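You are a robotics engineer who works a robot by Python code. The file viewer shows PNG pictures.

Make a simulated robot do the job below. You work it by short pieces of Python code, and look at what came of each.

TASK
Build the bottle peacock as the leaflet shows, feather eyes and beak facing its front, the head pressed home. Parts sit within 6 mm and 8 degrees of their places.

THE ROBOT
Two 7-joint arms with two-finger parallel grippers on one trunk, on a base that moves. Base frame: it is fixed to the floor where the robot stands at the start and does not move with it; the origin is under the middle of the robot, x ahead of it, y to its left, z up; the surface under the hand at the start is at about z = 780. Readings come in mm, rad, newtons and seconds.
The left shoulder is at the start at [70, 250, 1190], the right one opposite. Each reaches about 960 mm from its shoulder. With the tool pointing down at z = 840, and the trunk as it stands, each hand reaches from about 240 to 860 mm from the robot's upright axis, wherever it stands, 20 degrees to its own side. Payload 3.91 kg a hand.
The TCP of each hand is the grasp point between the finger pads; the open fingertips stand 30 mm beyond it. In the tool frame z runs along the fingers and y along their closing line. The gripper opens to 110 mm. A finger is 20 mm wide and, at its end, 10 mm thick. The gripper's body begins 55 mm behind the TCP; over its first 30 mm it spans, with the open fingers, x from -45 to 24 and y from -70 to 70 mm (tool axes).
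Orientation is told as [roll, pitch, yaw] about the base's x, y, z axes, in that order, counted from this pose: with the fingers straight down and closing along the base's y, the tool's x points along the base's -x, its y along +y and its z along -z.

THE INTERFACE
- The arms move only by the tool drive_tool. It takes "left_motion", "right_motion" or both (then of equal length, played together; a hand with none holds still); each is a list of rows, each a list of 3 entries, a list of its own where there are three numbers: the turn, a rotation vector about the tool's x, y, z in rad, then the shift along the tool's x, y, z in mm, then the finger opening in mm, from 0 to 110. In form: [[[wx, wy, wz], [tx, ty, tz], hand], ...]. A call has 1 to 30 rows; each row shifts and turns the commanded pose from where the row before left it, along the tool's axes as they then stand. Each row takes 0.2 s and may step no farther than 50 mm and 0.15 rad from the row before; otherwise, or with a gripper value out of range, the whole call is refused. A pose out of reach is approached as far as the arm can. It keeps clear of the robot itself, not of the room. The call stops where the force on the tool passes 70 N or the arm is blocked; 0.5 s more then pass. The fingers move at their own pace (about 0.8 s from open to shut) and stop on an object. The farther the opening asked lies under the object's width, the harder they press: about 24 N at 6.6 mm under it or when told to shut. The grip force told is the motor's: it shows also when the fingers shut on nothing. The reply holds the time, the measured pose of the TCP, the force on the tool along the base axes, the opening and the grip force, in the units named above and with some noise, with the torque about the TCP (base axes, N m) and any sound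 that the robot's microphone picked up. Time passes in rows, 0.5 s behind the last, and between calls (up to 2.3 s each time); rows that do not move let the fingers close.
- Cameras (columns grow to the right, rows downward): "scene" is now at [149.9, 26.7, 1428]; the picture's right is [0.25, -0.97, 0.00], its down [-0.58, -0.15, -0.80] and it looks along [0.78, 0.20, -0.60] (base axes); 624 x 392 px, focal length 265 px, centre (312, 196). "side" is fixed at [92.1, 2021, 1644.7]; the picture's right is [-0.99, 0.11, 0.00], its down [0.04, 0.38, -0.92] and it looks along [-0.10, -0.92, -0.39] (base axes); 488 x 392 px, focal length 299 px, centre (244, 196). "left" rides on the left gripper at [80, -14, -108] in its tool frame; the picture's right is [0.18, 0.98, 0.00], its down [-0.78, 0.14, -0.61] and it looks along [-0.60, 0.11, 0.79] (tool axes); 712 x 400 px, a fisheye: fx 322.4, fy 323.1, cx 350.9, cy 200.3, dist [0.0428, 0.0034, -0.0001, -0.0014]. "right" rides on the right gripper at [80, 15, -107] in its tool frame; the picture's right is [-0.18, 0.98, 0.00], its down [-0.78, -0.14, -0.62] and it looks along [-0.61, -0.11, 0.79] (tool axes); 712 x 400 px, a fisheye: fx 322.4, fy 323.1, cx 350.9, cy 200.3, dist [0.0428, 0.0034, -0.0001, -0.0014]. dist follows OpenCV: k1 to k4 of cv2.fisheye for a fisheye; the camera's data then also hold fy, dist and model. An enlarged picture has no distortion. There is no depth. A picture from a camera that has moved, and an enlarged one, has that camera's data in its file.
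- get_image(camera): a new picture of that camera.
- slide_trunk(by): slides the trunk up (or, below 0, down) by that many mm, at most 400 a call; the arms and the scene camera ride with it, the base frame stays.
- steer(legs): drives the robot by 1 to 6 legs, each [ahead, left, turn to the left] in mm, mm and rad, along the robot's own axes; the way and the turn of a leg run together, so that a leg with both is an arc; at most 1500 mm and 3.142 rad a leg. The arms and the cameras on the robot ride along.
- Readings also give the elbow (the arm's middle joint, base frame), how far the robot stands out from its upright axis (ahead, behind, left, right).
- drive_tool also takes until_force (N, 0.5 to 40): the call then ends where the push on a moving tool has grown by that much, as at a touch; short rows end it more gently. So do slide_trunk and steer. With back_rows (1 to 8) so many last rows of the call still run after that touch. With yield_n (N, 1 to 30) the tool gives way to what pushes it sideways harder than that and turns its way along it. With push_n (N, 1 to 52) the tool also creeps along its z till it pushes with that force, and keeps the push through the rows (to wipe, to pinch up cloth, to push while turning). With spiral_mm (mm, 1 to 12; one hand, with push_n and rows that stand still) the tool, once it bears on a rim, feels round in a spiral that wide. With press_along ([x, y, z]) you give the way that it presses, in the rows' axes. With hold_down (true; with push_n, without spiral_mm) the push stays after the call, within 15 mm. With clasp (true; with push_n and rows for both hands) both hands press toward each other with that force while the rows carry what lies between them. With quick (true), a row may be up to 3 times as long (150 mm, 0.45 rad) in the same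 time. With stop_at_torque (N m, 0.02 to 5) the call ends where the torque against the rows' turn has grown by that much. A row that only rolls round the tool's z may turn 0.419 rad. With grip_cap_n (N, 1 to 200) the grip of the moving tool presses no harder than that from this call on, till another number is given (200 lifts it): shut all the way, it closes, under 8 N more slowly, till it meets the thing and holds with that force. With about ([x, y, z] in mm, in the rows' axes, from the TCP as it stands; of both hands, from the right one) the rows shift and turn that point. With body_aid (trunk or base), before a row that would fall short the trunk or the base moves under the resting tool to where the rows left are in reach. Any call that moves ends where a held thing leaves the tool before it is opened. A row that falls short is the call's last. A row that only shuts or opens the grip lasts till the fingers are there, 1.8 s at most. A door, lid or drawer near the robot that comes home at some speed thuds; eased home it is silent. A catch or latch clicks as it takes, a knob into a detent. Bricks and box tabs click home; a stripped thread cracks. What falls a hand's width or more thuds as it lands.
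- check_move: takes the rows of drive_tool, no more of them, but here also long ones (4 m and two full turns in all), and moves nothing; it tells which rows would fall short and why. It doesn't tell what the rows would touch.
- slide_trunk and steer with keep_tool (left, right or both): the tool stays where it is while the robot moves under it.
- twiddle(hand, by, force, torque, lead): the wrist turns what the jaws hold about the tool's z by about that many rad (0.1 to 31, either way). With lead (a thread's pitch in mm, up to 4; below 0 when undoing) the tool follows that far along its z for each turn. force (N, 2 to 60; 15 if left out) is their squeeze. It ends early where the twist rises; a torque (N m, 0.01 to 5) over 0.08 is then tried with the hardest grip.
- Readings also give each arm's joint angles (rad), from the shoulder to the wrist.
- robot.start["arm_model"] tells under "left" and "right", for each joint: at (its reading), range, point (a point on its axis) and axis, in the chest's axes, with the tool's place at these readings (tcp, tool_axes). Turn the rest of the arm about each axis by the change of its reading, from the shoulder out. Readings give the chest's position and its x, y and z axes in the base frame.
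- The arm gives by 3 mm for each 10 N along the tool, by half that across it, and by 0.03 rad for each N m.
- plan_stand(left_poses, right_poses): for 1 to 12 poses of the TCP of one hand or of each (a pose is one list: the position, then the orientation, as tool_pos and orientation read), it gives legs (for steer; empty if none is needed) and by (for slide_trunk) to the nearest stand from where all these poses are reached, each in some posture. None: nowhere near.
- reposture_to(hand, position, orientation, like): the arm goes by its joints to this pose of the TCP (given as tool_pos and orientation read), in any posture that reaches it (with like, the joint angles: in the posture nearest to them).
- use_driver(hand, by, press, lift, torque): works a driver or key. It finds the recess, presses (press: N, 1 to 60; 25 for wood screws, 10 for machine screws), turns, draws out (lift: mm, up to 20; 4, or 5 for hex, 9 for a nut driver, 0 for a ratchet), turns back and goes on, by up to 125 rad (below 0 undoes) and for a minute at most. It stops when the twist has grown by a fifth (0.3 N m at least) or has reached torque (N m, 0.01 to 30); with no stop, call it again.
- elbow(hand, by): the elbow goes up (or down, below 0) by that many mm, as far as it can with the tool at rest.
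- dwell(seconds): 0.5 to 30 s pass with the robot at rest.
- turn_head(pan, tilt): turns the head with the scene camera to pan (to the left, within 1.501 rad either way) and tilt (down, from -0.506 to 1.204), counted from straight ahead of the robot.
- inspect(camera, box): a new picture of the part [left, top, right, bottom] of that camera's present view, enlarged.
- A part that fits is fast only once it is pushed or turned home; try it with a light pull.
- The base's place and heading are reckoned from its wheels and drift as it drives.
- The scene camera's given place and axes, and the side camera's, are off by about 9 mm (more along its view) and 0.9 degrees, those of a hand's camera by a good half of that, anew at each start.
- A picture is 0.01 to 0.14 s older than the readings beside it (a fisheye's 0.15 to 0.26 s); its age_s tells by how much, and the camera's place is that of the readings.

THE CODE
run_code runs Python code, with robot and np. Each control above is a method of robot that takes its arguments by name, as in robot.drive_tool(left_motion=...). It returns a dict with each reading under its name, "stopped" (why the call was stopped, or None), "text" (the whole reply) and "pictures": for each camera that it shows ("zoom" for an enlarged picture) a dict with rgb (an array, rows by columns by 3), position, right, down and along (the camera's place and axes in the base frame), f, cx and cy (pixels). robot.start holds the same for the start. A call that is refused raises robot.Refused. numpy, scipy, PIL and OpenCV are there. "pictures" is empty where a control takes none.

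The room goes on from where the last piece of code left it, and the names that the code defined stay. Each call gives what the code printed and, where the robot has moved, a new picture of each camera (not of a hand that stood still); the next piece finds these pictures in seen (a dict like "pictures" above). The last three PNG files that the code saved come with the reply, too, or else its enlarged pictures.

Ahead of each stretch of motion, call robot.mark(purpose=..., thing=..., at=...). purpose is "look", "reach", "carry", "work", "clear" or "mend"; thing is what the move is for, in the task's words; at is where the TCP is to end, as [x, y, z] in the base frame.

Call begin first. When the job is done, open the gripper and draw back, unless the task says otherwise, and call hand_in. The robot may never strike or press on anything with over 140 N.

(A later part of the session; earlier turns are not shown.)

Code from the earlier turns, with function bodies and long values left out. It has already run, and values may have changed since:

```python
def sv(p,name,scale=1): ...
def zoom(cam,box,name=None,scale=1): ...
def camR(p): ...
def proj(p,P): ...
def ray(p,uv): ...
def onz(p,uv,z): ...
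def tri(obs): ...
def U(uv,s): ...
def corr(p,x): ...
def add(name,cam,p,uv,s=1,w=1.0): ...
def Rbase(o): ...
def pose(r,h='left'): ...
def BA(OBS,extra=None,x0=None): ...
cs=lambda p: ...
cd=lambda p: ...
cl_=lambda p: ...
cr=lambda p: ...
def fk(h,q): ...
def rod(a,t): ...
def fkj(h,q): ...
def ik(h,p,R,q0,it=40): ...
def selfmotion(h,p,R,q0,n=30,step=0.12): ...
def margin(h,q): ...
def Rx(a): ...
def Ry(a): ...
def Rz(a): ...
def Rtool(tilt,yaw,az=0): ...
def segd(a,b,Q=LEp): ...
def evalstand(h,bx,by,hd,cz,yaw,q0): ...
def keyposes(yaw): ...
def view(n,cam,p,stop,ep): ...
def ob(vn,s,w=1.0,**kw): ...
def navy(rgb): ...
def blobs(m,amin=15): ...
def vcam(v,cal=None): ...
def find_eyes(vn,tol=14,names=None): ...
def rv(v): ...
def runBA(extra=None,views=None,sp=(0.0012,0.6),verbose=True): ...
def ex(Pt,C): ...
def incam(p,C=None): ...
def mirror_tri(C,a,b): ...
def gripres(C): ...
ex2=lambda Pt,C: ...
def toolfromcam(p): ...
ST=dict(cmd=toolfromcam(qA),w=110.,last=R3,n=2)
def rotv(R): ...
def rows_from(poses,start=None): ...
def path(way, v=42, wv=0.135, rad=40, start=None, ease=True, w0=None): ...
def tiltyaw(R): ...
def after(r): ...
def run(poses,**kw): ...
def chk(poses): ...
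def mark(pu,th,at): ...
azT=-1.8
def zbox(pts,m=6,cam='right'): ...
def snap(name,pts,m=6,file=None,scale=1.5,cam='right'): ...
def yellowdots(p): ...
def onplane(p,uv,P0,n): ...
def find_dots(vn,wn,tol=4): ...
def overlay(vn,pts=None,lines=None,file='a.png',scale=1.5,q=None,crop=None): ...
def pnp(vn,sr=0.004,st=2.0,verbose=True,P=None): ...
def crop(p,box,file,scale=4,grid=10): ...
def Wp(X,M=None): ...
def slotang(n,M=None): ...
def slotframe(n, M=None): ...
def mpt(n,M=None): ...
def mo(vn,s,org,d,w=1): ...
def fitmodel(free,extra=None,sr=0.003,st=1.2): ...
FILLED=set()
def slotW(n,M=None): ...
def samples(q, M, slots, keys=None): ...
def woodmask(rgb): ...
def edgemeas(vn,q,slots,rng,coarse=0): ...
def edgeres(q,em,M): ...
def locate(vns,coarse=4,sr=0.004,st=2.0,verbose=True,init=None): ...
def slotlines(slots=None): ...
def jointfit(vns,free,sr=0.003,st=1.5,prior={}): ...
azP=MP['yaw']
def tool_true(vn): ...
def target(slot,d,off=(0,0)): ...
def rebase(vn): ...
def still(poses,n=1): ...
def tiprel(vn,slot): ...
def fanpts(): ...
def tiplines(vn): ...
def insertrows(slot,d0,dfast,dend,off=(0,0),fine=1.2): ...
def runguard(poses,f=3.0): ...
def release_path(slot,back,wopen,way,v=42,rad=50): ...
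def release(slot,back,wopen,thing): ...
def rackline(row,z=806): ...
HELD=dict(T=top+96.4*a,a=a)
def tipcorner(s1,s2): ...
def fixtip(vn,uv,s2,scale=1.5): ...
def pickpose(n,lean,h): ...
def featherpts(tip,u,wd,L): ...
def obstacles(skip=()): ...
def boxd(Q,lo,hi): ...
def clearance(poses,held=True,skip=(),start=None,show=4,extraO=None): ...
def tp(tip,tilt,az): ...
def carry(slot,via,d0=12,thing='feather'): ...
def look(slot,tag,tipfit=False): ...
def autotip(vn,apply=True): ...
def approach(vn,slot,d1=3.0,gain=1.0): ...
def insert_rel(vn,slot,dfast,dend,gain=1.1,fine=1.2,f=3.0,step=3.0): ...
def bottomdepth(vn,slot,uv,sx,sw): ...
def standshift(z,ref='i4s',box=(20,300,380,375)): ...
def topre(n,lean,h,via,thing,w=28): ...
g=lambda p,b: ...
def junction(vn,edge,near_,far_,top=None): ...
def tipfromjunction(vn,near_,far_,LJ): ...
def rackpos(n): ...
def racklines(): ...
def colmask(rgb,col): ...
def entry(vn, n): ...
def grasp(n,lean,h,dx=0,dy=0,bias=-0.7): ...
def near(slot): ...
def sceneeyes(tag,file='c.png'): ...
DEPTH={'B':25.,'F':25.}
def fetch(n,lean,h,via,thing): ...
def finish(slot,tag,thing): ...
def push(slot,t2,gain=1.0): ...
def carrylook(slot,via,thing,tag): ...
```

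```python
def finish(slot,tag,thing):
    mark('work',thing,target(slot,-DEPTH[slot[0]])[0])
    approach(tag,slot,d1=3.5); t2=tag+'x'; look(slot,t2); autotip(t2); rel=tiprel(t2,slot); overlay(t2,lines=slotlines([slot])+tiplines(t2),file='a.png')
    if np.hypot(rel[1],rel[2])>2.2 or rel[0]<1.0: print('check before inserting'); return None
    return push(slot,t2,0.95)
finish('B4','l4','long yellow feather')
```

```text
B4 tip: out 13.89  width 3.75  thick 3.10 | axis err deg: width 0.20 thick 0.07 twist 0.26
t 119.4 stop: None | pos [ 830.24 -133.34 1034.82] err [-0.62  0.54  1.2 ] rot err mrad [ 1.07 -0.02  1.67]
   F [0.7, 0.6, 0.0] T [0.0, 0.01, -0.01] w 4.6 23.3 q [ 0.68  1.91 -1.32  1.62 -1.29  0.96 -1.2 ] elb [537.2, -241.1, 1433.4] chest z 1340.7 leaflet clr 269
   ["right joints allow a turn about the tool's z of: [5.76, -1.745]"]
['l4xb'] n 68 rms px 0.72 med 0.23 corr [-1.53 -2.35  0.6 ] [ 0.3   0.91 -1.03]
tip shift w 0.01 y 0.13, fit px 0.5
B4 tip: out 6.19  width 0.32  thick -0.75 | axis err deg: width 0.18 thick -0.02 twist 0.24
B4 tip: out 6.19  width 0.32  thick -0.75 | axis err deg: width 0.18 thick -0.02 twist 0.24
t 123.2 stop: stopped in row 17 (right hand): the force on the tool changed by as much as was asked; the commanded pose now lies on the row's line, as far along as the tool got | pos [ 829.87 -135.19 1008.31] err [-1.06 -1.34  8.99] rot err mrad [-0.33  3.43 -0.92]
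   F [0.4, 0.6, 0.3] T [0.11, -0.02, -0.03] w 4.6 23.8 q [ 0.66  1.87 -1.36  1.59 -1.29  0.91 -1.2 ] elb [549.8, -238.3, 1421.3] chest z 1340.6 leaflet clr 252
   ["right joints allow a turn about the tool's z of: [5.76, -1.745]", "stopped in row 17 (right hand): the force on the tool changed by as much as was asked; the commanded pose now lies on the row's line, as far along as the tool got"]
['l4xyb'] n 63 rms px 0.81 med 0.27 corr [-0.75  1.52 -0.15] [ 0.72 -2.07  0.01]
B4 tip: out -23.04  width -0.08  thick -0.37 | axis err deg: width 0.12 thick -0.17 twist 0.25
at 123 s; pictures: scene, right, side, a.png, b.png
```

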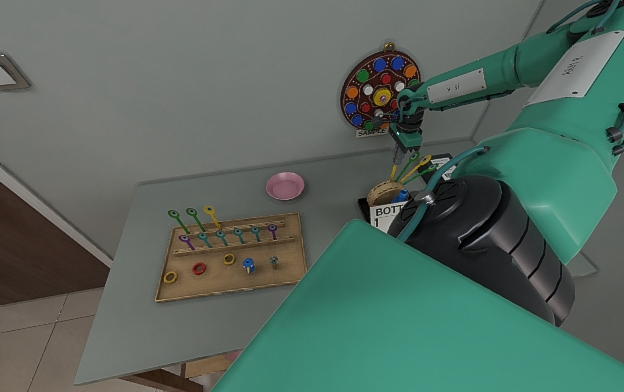

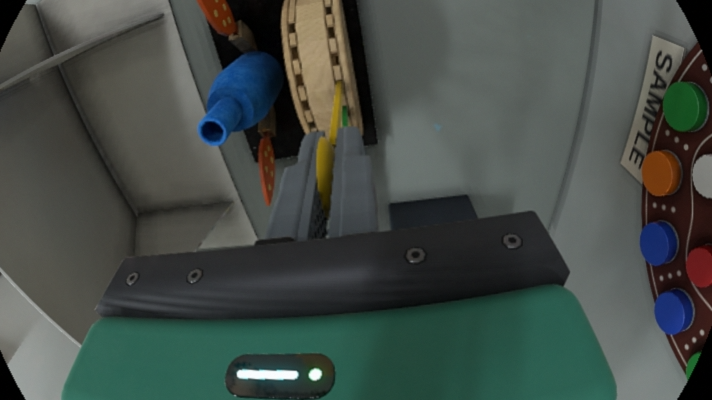

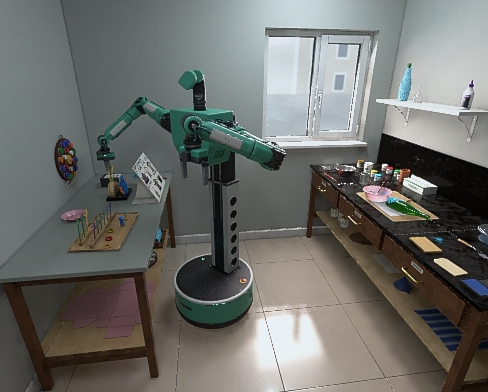

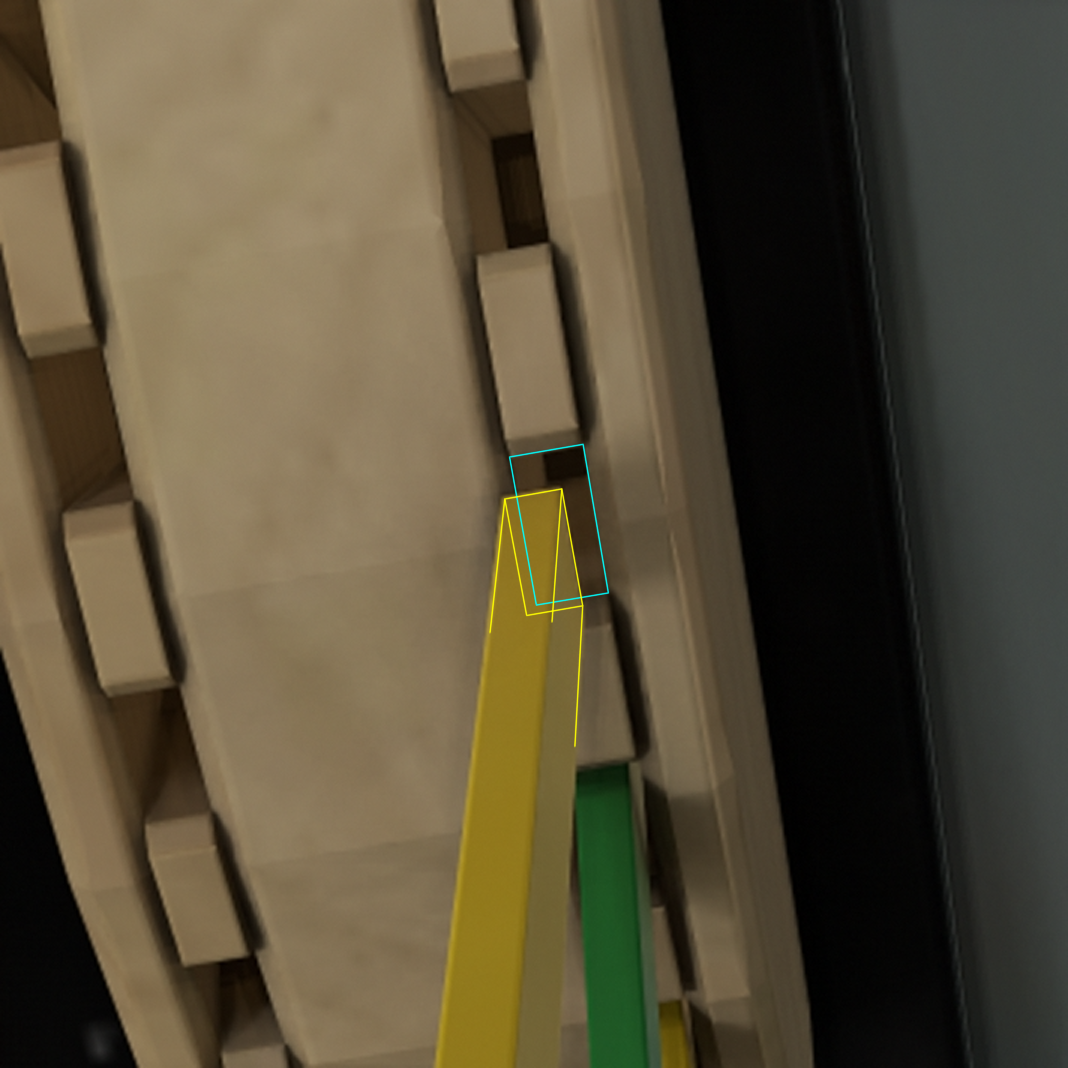

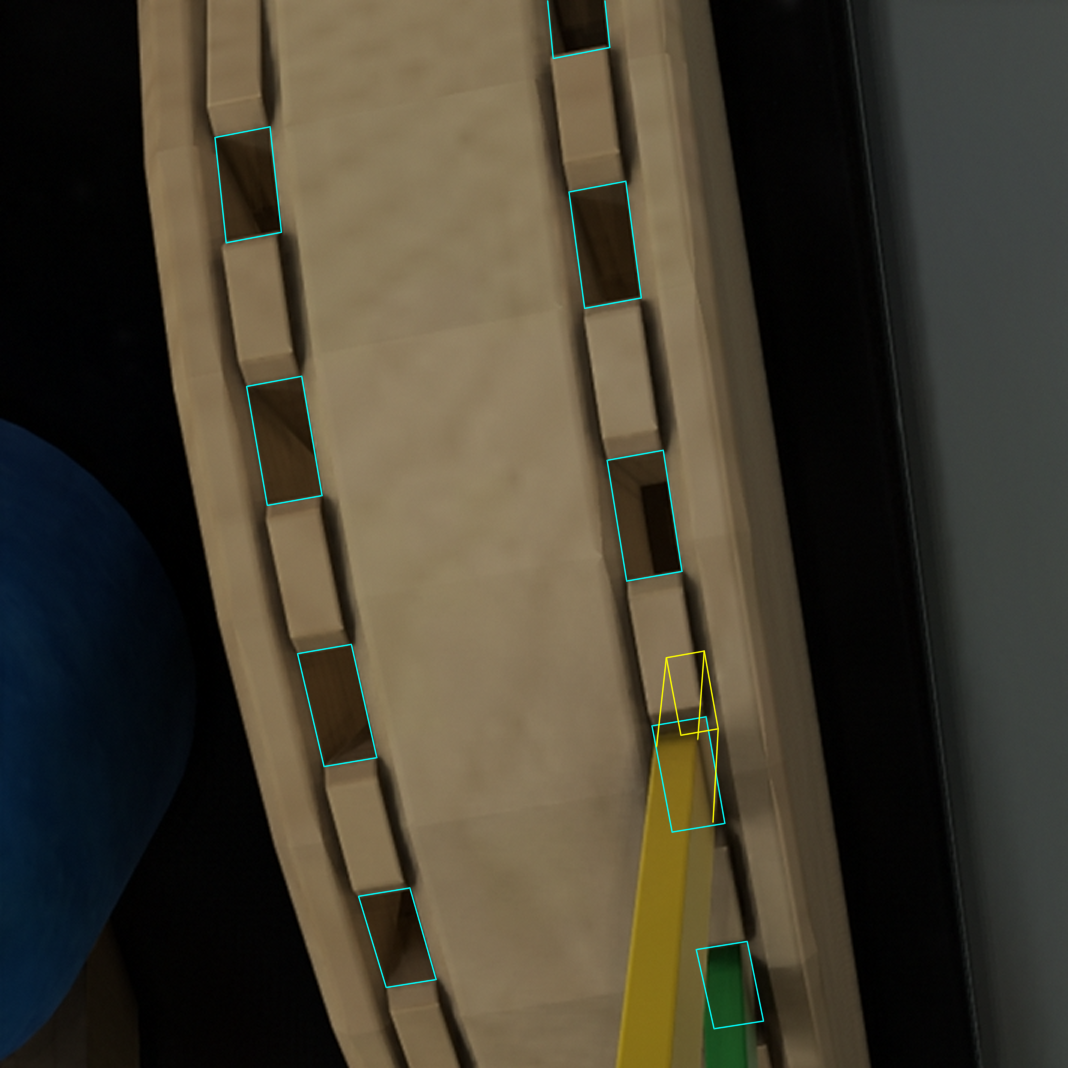

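```python
rebase(ST['tag']); release('B4',62,18,'long yellow feather')
if fetch('L2',0,5,[([826,-70,1080],Rtool(0,-90,azP),22),([803,430,1045],Rtool(0,-90,azT),28)],'long green feather'):
    p0,R0=ST['cmd']; tip0=p0+R0@HELD['T']
    carrylook('B3',[tp(tip0+[10,0,165],0,azT),tp([826,-40,960],12,azP)],'long green feather','l3')
```

```text
t 125.0 stop: None | pos [ 831.55 -136.21 1069.32] err [ 0.59 -2.43  0.24] rot err mrad [ 0.69  0.42 -0.79]
   F [-0.1, 0.0, 0.4] T [0.01, 0.0, 0.0] w 17.8 0.0 q [ 0.68  1.95 -1.26  1.64 -1.27  1.03 -1.21] elb [528.3, -246.5, 1446.6] chest z 1340.7 leaflet clr 295
   ["right joints allow a turn about the tool's z of: [5.585, -1.745]"]
clearance [(17.1, ('tip-', 'L2'), 17), (21.2, ('tip+', 'B4'), 0), (21.3, ('tip-', 'B4'), 0), (23.2, ('tip+', 'L2'), 17)]
t 129.7 stop: None | pos [791.98 513.3  988.83] err [-1.02 -2.3  -0.47] rot err mrad [ 1.14 -4.65  1.18]
   F [0.1, -0.7, 0.5] T [-0.01, 0.0, -0.04] w 27.7 0.1 q [ 1.03  0.54 -1.04  1.25 -2.08  1.62 -0.22] elb [679.8, 154.9, 1173.0] chest z 1342.0 leaflet clr 189
   ["right joints allow a turn about the tool's z of: [3.491, -2.793]"]
L2 slot offset [0.92 0.47]
t 131.6 stop: None | pos [799.49 516.81 927.23] err [ 2.87  0.75 -1.07] rot err mrad [2.41 0.97 2.54]
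   F [-1.2, 1.2, -0.1] T [0.02, 0.23, 0.01] w 4.6 23.4 q [ 0.99  0.49 -1.07  1.11 -2.11  1.51 -0.28] elb [669.6, 164.9, 1151.0] chest z 1342.0 leaflet clr 183
   ["right joints allow a turn about the tool's z of: [3.665, -2.793]"]
L2 slot offset [1.31 0.84]
y off -2.52
held {'T': array([ -0.79,  -0.5 , 142.43]), 'a': array([-0.,  0.,  1.]), 'n': 'L2'}
25
clearance [(13.4, ('part', 'fan'), 22), (21.1, ('part', 'B4'), 22), (21.6, ('part', 'L3'), 7), (21.8, ('part', 'L1'), 2)]
t 137.5 stop: None | pos [ 823.41  -66.81 1033.56] err [-5.18 -0.11  0.68] rot err mrad [-5.81  0.65 -7.92]
   F [-0.8, 0.0, -1.2] T [0.0, 0.0, 0.01] w 4.9 23.6 q [ 0.62  1.77 -1.13  1.77 -1.73  1.27 -0.73] elb [573.6, -224.9, 1398.8] chest z 1341.8 leaflet clr 260
   ["right joints allow a turn about the tool's z of: [3.665, -2.269]"]
['l3b'] n 65 rms px 0.65 med 0.21 corr [ 0.72 -1.25 -0.03] [ 0.05 -1.13 -0.87]
tip shift w 0.19 y -0.20, fit px 0.4
B3 tip: out 15.63  width 0.89  thick -5.80 | axis err deg: width -0.28 thick -0.23 twist -0.46
at 138 s; pictures: scene, right, side, a.png, b.png
```

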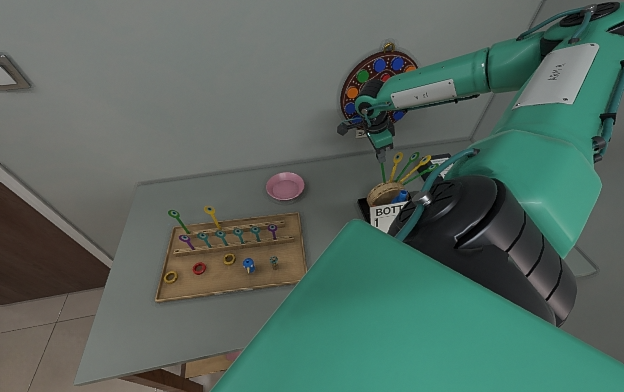

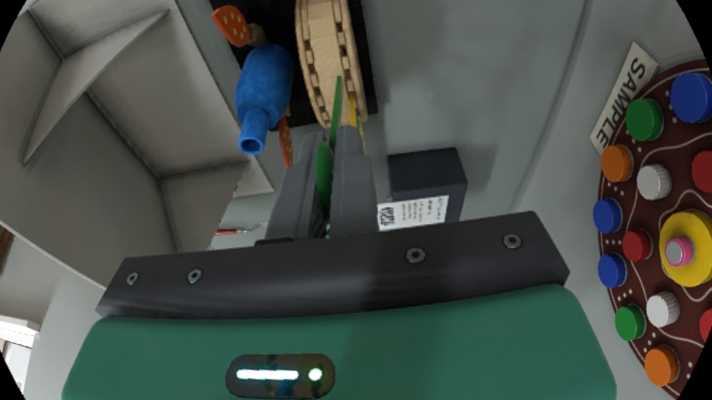

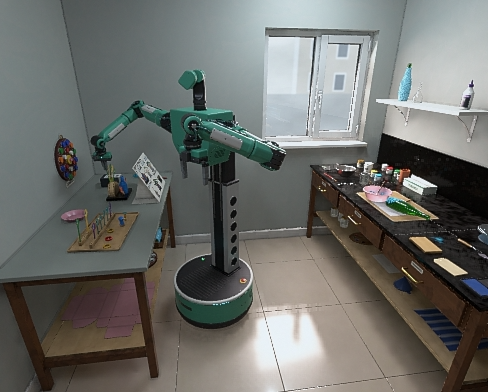

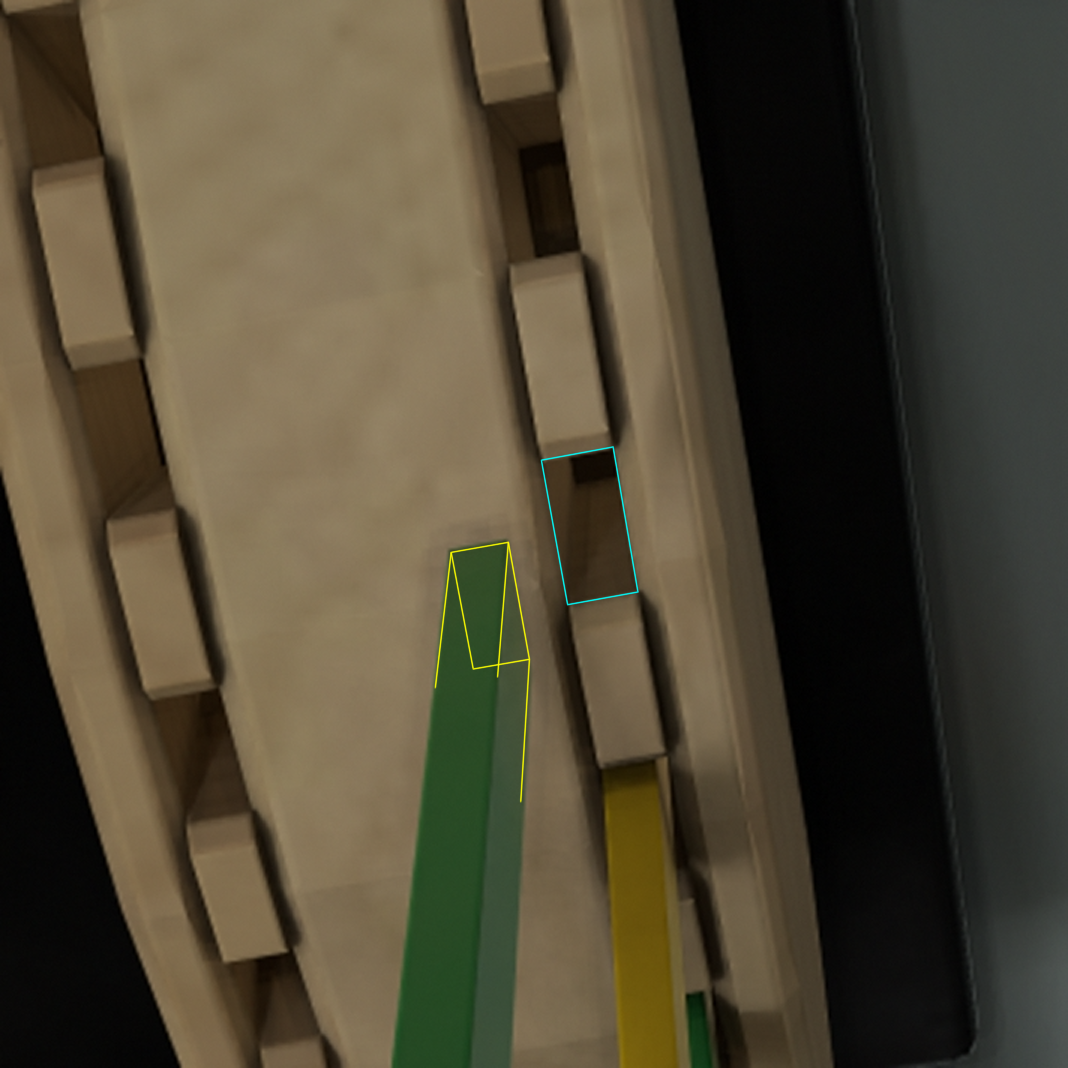

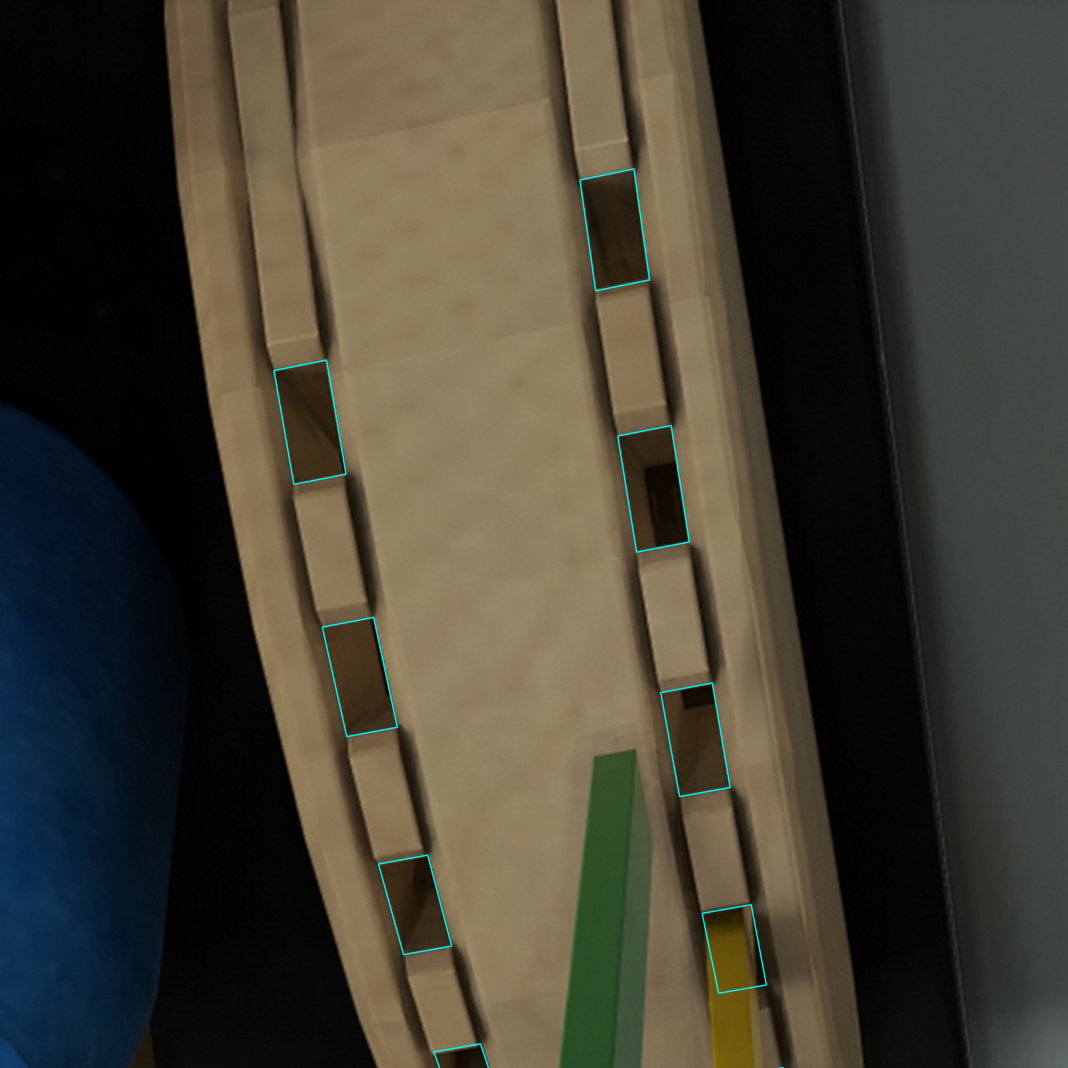

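```python
ST['tc']=ST['meas']; ST['tcw']=1.0
def run(poses,**kw):
    assert len(poses)<=30,len(poses)
    s0=ST['cmd']; rows=rows_from(poses); r=robot.drive_tool(right_motion=rows,**kw)
    ST['cmd']=(poses[-1][0],poses[-1][1]); ST['w']=poses[-1][2]; after(r)
    p,R=ST['tc']; A=R@s0[1].T; p=p+A@(poses[-1][0]-s0[0]); R=A@poses[-1][1]; m=ST['meas']
    if r['stopped'] or 'push_n' in kw:
        d=A@(poses[-1][0]-poses[-2][0]) if np.linalg.norm(poses[-1][0]-poses[-2][0])>1e-6 else R@np.array(kw.get('press_along',[0,0,1.])); d/=np.linalg.norm(d); p=p+d*((m[0]-p)@d)
    al=max(0.25,1/(ST['tcw']+1)); ST['tcw']+=1; print('   vs tracked command',m[0]-p,rotv(m[1]@R.T)*1000)
    ST['tc']=(p+al*(m[0]-p),rv(al*rotv(m[1]@R.T))@R)
    if r['stopped']: ST['cmd']=ST['meas']
    return r
finish('B3','l3','long green feather')
```

```text
B3 tip: out 15.63  width 0.89  thick -5.80 | axis err deg: width -0.28 thick -0.23 twist -0.46
t 138.4 stop: None | pos [ 830.7   -70.14 1024.08] err [ 1.22 -0.6   2.35] rot err mrad [ 0.89 -0.02 -1.45]
   F [-0.2, 1.0, 0.1] T [-0.01, 0.0, -0.03] w 4.9 24.1 q [ 0.61  1.75 -1.13  1.74 -1.73  1.25 -0.75] elb [579.3, -220.3, 1389.5] chest z 1341.8 leaflet clr 257
   ["right joints allow a turn about the tool's z of: [3.665, -2.269]"]
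   vs tracked command [1.3  0.83 1.85] [ 1.75  0.62 -2.42]
['l3xb'] n 59 rms px 0.78 med 0.25 corr [-0.18 -0.36 -0.94] [ 0.71 -0.61 -0.94]
tip shift w -0.04 y -0.02, fit px 0.3
B3 tip: out 5.94  width -0.32  thick 1.83 | axis err deg: width -0.23 thick -0.30 twist -0.51
B3 tip: out 5.94  width -0.32  thick 1.83 | axis err deg: width -0.23 thick -0.30 twist -0.51
t 142.5 stop: stopped in row 18 (right hand): the force on the tool changed by as much as was asked; the commanded pose now lies on the row's line, as far along as the tool got | pos [829.73 -80.25 996.11] err [-0.45 -0.59  7.15] rot err mrad [ 2.56 -0.82  0.17]
   F [0.7, 0.5, 0.4] T [0.05, 0.05, -0.04] w 4.9 24.3 q [ 0.58  1.73 -1.17  1.71 -1.74  1.19 -0.75] elb [583.3, -217.7, 1384.9] chest z 1341.8 leaflet clr 239
   ["right joints allow a turn about the tool's z of: [3.665, -2.269]", "stopped in row 18 (right hand): the force on the tool changed by as much as was asked; the commanded pose now lies on the row's line, as far along as the tool got"]
   vs tracked command [ 1.05 -1.5   0.47] [ 3.37  0.49 -0.81]
['l3xyb'] n 53 rms px 0.61 med 0.24 corr [-0.87 -0.43 -0.91] [-0.15 -1.79 -1.63]
B3 tip: out -23.88  width -0.08  thick -0.20 | axis err deg: width -0.13 thick -0.31 twist -0.49
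at 142 s; pictures: scene, right, side, a.png, b.png
```

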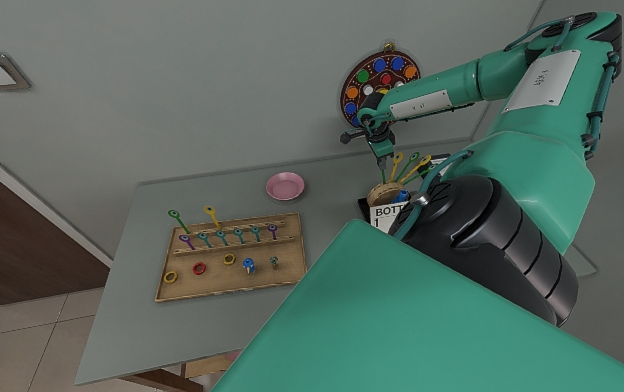

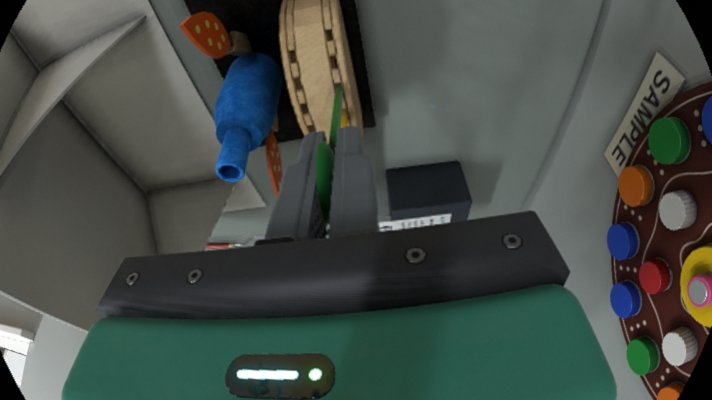

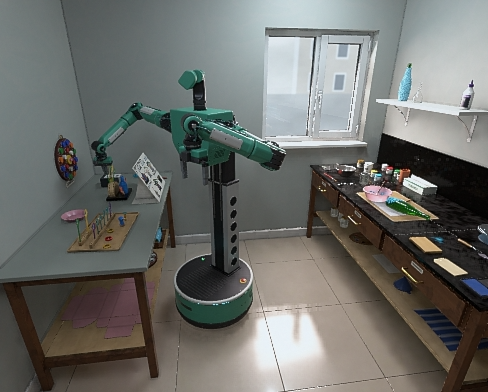

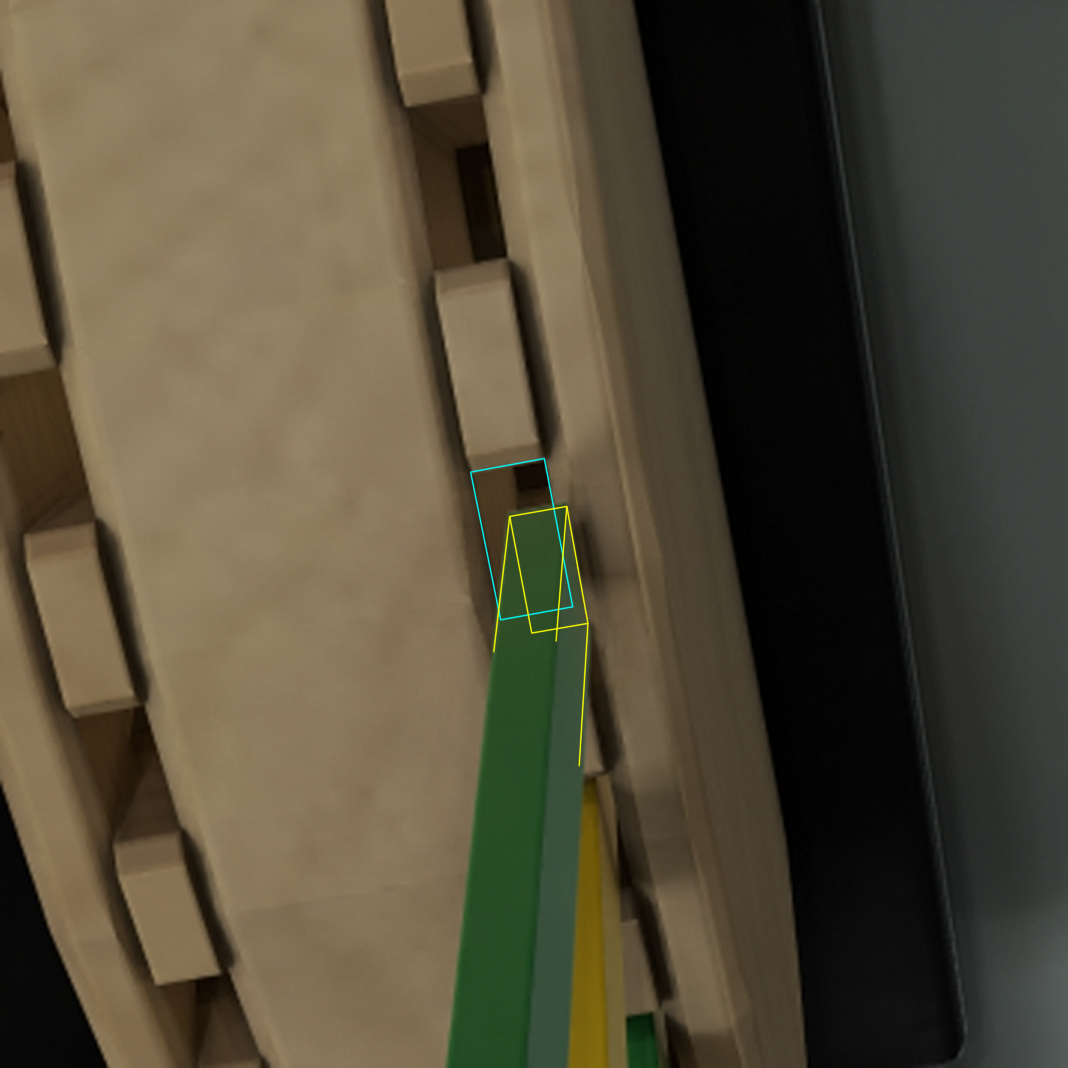

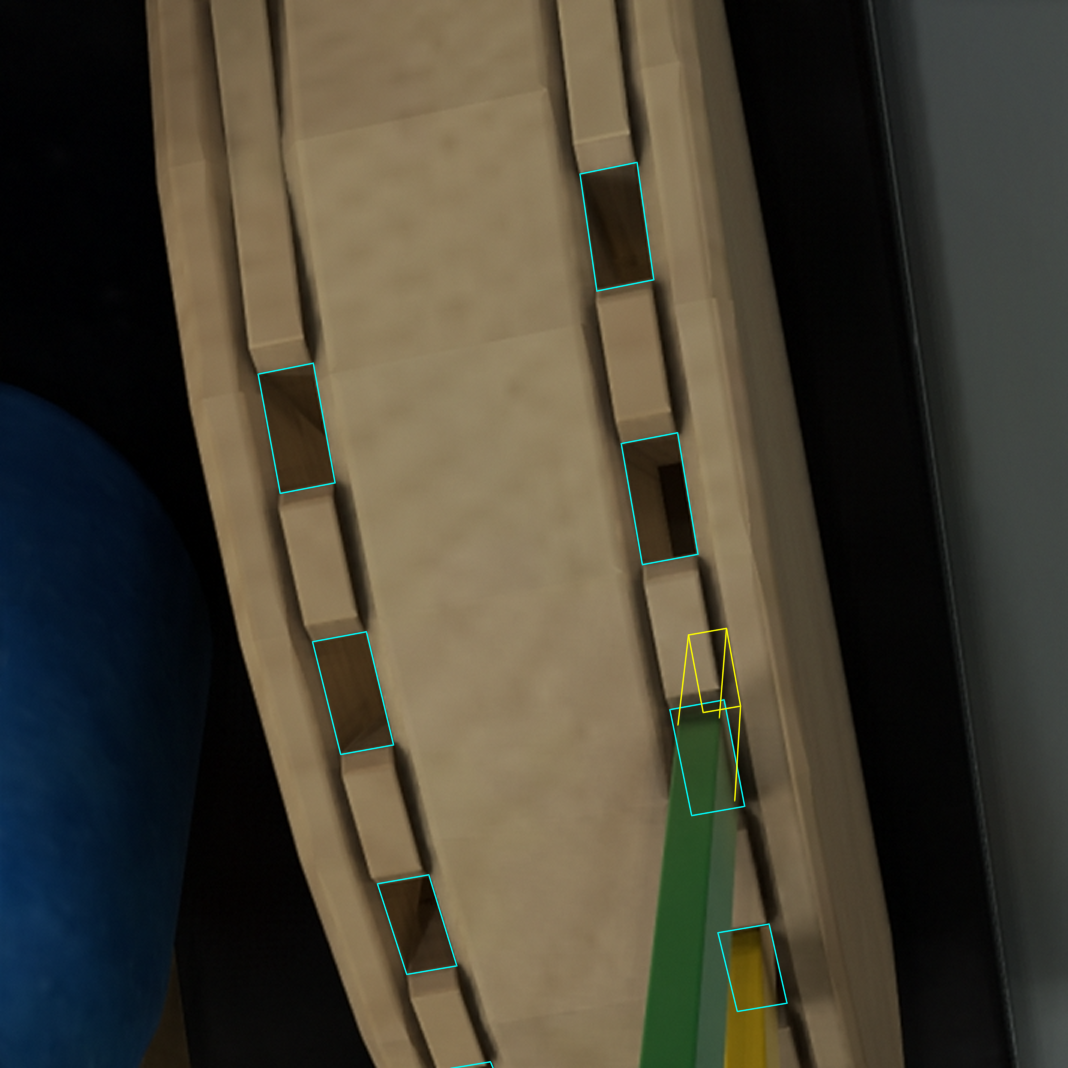

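```python
def finish(slot,tag,thing):
    mark('work',thing,target(slot,-DEPTH[slot[0]])[0])
    approach(tag,slot,d1=3.5,gain=0.85); t2=tag+'x'; look(slot,t2); autotip(t2); rel=tiprel(t2,slot); overlay(t2,lines=slotlines([slot])+tiplines(t2),file='a.png')
    if np.hypot(rel[1],rel[2])>2.2 or rel[0]<1.0: print('check before inserting'); return None
    return push(slot,t2,0.95)
rebase(ST['tag']); release('B3',62,18,'long green feather'); ST['cmd']=ST['tc']
if fetch('L3',-4,5,[([822,20,1065],Rtool(10,-90,azP),22),([803,380,1045],Rtool(-4,-90,azT),28)],'long yellow feather'):
    ST['cmd']=ST['tc']; p0,R0=ST['cmd']; tip0=p0+R0@HELD['T']
    carrylook('B2',[tp(tip0+[6,-25,110],0,azT),tp([824,-10,945],28,azP)],'long yellow feather','l2_')
```

```text
t 144.2 stop: None | pos [ 827.48  -58.88 1056.65] err [-1.63  0.94  1.69] rot err mrad [ 0.41 -1.07  0.37]
   F [-0.1, -0.9, -0.5] T [0.02, 0.0, 0.01] w 17.9 0.0 q [ 0.62  1.78 -1.07  1.78 -1.7   1.32 -0.74] elb [572.8, -223.3, 1400.1] chest z 1341.8 leaflet clr 277
   ["right joints allow a turn about the tool's z of: [3.665, -2.269]"]
   vs tracked command [-0.73  2.15  1.59] [ 1.91  0.36 -0.04]
clearance [(17.1, ('tip-', 'L3'), 14), (19.6, ('tip+', 'B3'), 0), (19.8, ('tip-', 'B3'), 0), (23.2, ('tip+', 'L3'), 14)]
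t 148.3 stop: None | pos [789.   457.58 991.56] err [-2.47 -1.42  2.42] rot err mrad [-2.55 -0.42  4.46]
   F [-0.1, 0.4, 0.0] T [-0.02, -0.01, -0.02] w 27.8 0.0 q [ 0.96  0.71 -1.02  1.45 -2.02  1.56 -0.19] elb [687.8, 83.9, 1171.3] chest z 1339.9 leaflet clr 155
   ["right joints allow a turn about the tool's z of: [3.665, -2.793]"]
   vs tracked command [-2.47 -1.42  2.42] [-2.55 -0.42  4.46]
L3 slot offset [ 2.62 -1.27]
t 150.2 stop: None | pos [797.32 459.87 928.02] err [ 0.38 -2.11 -0.27] rot err mrad [ 6.11 -1.52 -2.62]
   F [-0.3, 0.2, -0.1] T [0.02, 0.09, -0.04] w 4.8 23.4 q [ 0.91  0.67 -1.05  1.33 -2.06  1.44 -0.24] elb [678.9, 92.7, 1151.1] chest z 1339.9 leaflet clr 138
   ["right joints allow a turn about the tool's z of: [3.665, -2.793]"]
   vs tracked command [-1.47 -3.27  1.54] [ 4.2  -1.84  0.72]
L3 slot offset [ 2.7  -0.77]
y off -0.78
held {'T': array([ -7.94,  -0.5 , 143.03]), 'a': array([-0.08,  0.  ,  1.  ]), 'n': 'L3'}
20
clearance [(13.4, ('part', 'fan'), 17), (21.1, ('part', 'B3'), 17), (32.9, ('tip-', 'B3'), 17), (33.0, ('tip+', 'B3'), 17)]
t 155.0 stop: None | pos [ 824.58   -7.77 1004.04] err [-1.68  1.09 -2.47] rot err mrad [-4.42 -0.9   1.01]
   F [-0.5, -0.6, -0.1] T [-0.01, -0.01, 0.01] w 4.8 24.4 q [ 0.7   1.53 -1.13  1.76 -1.98  1.6  -0.56] elb [617.1, -189.0, 1317.7] chest z 1339.7 leaflet clr 224
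   ["right joints allow a turn about the tool's z of: [3.491, -2.443]"]
   vs tracked command [-1.68  1.09 -2.47] [-4.42 -0.9   1.01]
['l2_b'] n 48 rms px 0.53 med 0.24 corr [-1.84 -2.45  0.6 ] [ 2.46 -0.67 -1.58]
tip shift w 0.05 y 0.07, fit px 0.3
B2 tip: out 14.63  width 2.41  thick 0.66 | axis err deg: width -0.34 thick -0.05 twist -0.08
at 155 s; pictures: scene, right, side, a.png, b.png
```

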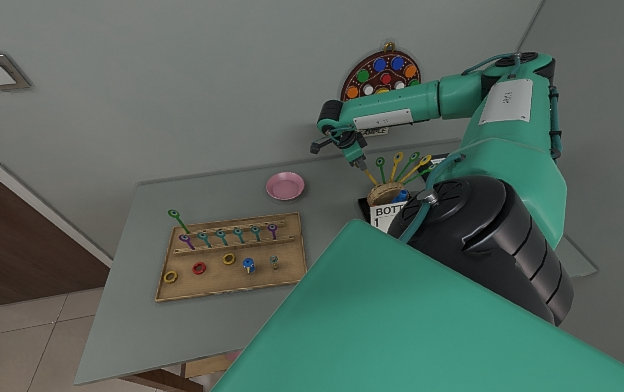

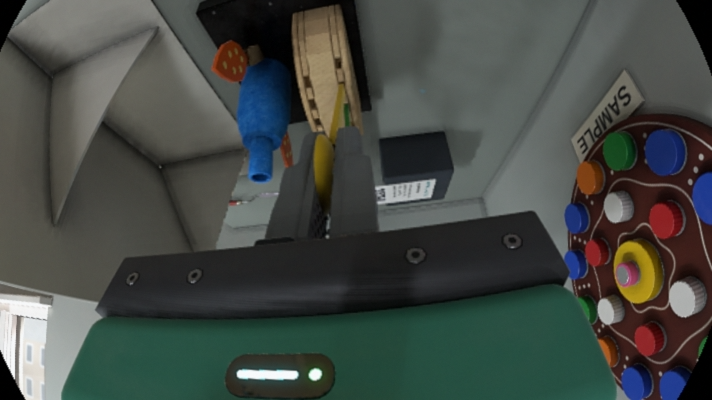

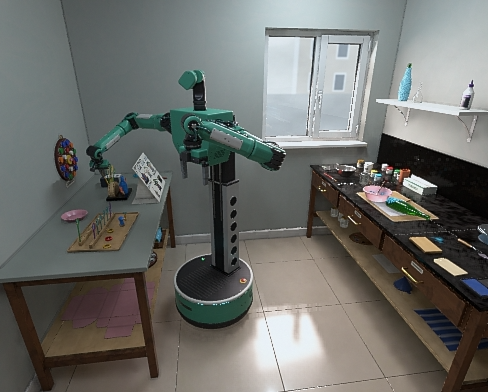

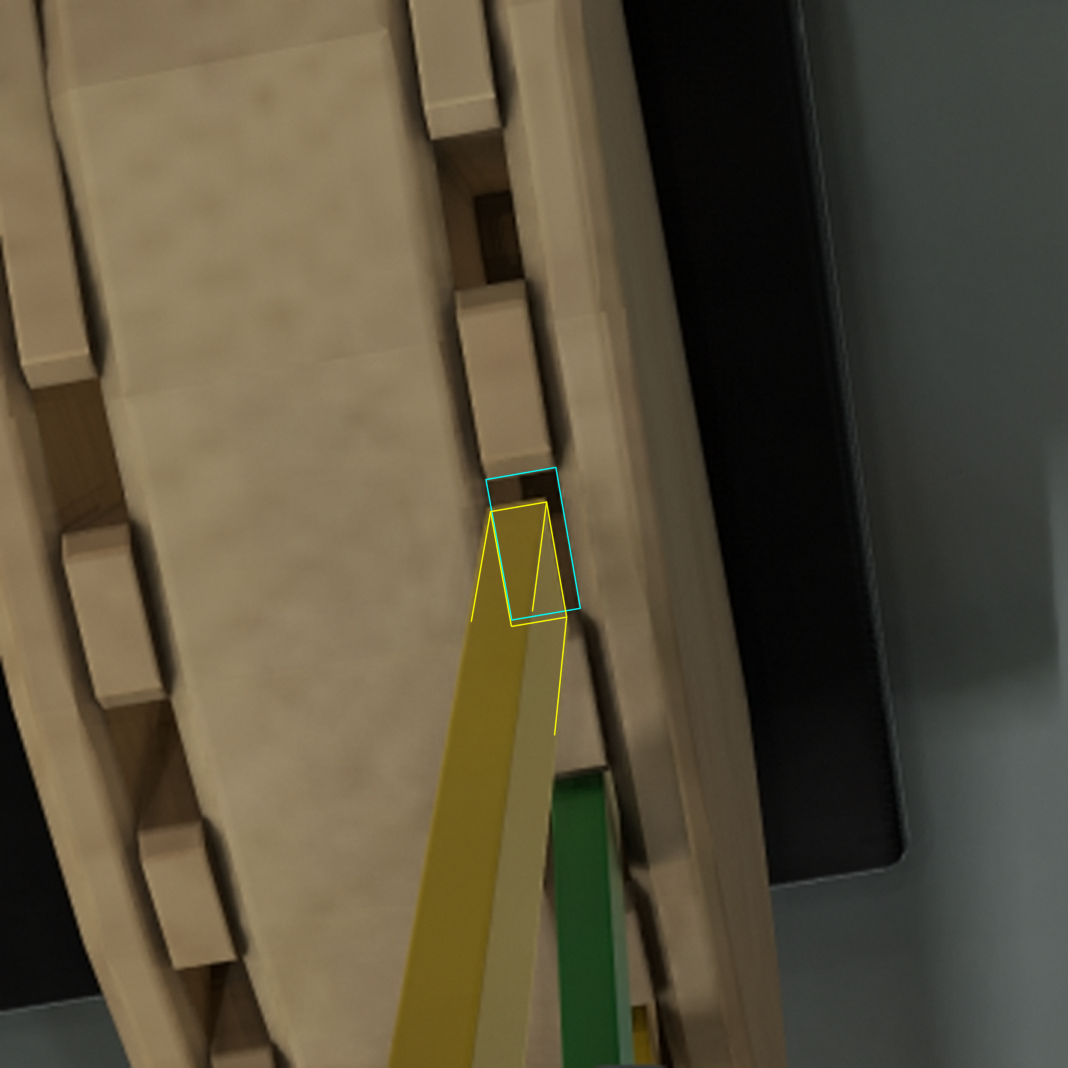

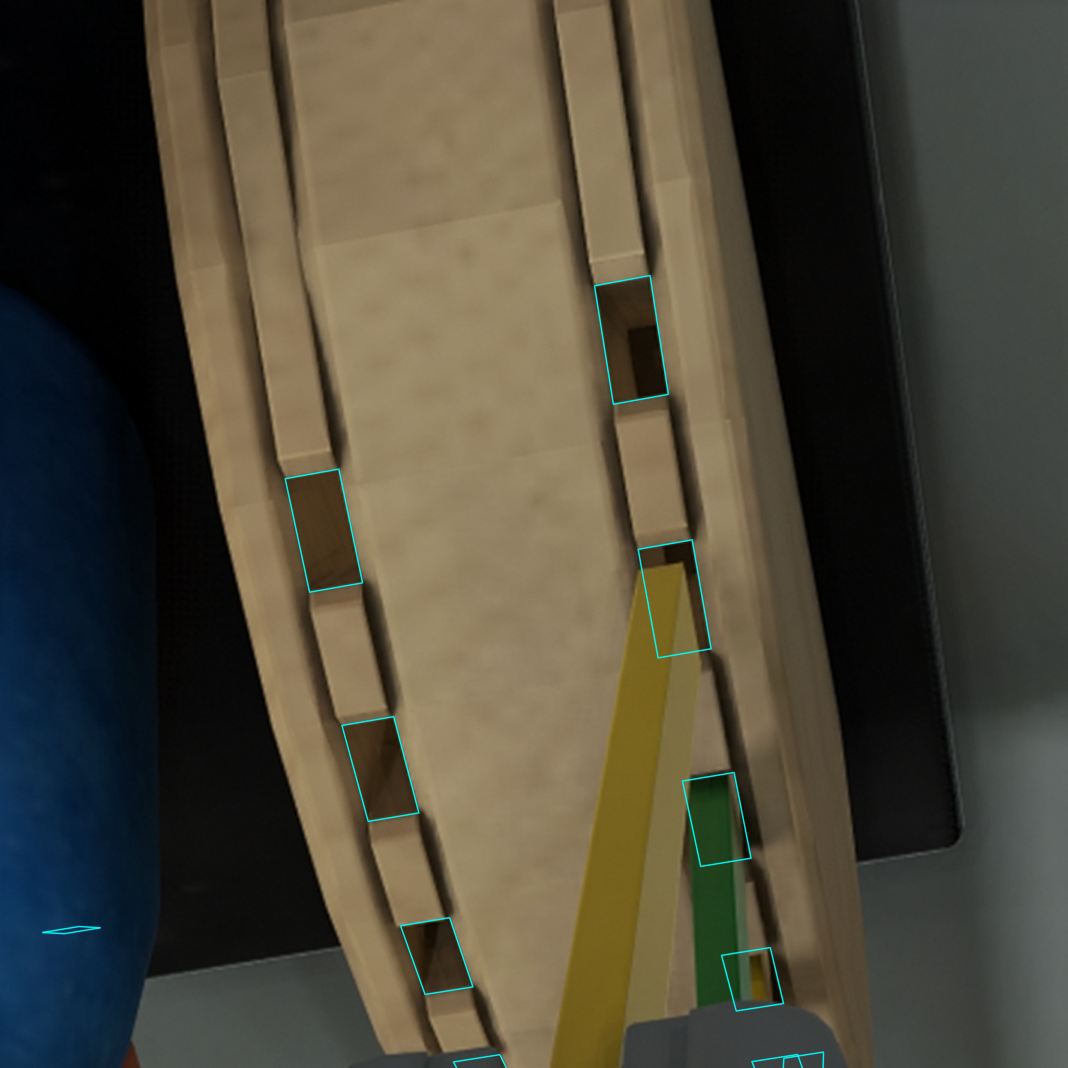

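```python
finish('B2','l2_','long yellow feather')
```

```text
B2 tip: out 14.63  width 2.41  thick 0.66 | axis err deg: width -0.34 thick -0.05 twist -0.08
t 155.9 stop: None | pos [825.36 -16.82 999.71] err [-1.27 -2.51  3.37] rot err mrad [ 2.7  -0.12  3.42]
   F [-0.4, -0.1, 0.5] T [0.01, 0.03, -0.04] w 4.8 24.2 q [ 0.69  1.54 -1.14  1.75 -1.98  1.57 -0.56] elb [617.1, -190.9, 1324.7] chest z 1339.7 leaflet clr 220
   ["right joints allow a turn about the tool's z of: [3.491, -2.443]"]
   vs tracked command [-0.26 -0.33  1.93] [-2.19 -0.25  1.54]
['l2_xb'] n 47 rms px 0.56 med 0.23 corr [-0.48 -2.84  0.57] [ 1.16 -2.73 -3.47]
tip shift w 0.01 y 0.08, fit px 0.5
B2 tip: out 6.31  width 0.79  thick 0.29 | axis err deg: width -0.20 thick -0.05 twist -0.04
B2 tip: out 6.31  width 0.79  thick 0.29 | axis err deg: width -0.20 thick -0.05 twist -0.04
t 159.5 stop: stopped in row 15 (right hand): the force on the tool changed by as much as was asked; the commanded pose now lies on the row's line, as far along as the tool got | pos [825.12 -30.57 974.28] err [-2.14  3.51  5.98] rot err mrad [ 1.14 -1.88  2.81]
   F [0.5, 0.1, 0.3] T [0.04, -0.03, 0.03] w 4.8 24.0 q [ 0.65  1.54 -1.16  1.72 -1.99  1.49 -0.56] elb [616.8, -193.2, 1322.2] chest z 1339.7 leaflet clr 208
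   ["right joints allow a turn about the tool's z of: [3.491, -2.443]", "stopped in row 15 (right hand): the force on the tool changed by as much as was asked; the commanded pose now lies on the row's line, as far along as the tool got"]
   vs tracked command [-0.84  2.08 -1.42] [-0.69 -1.49  1.1 ]
['l2_xyb'] n 32 rms px 0.48 med 0.25 corr [-0.01  0.08  1.34] [ 1.   -0.44 -0.85]
B2 tip: out -23.39  width 0.47  thick -0.26 | axis err deg: width -0.15 thick 0.18 twist -0.03
at 159 s; pictures: scene, right, side, a.png, b.png
```

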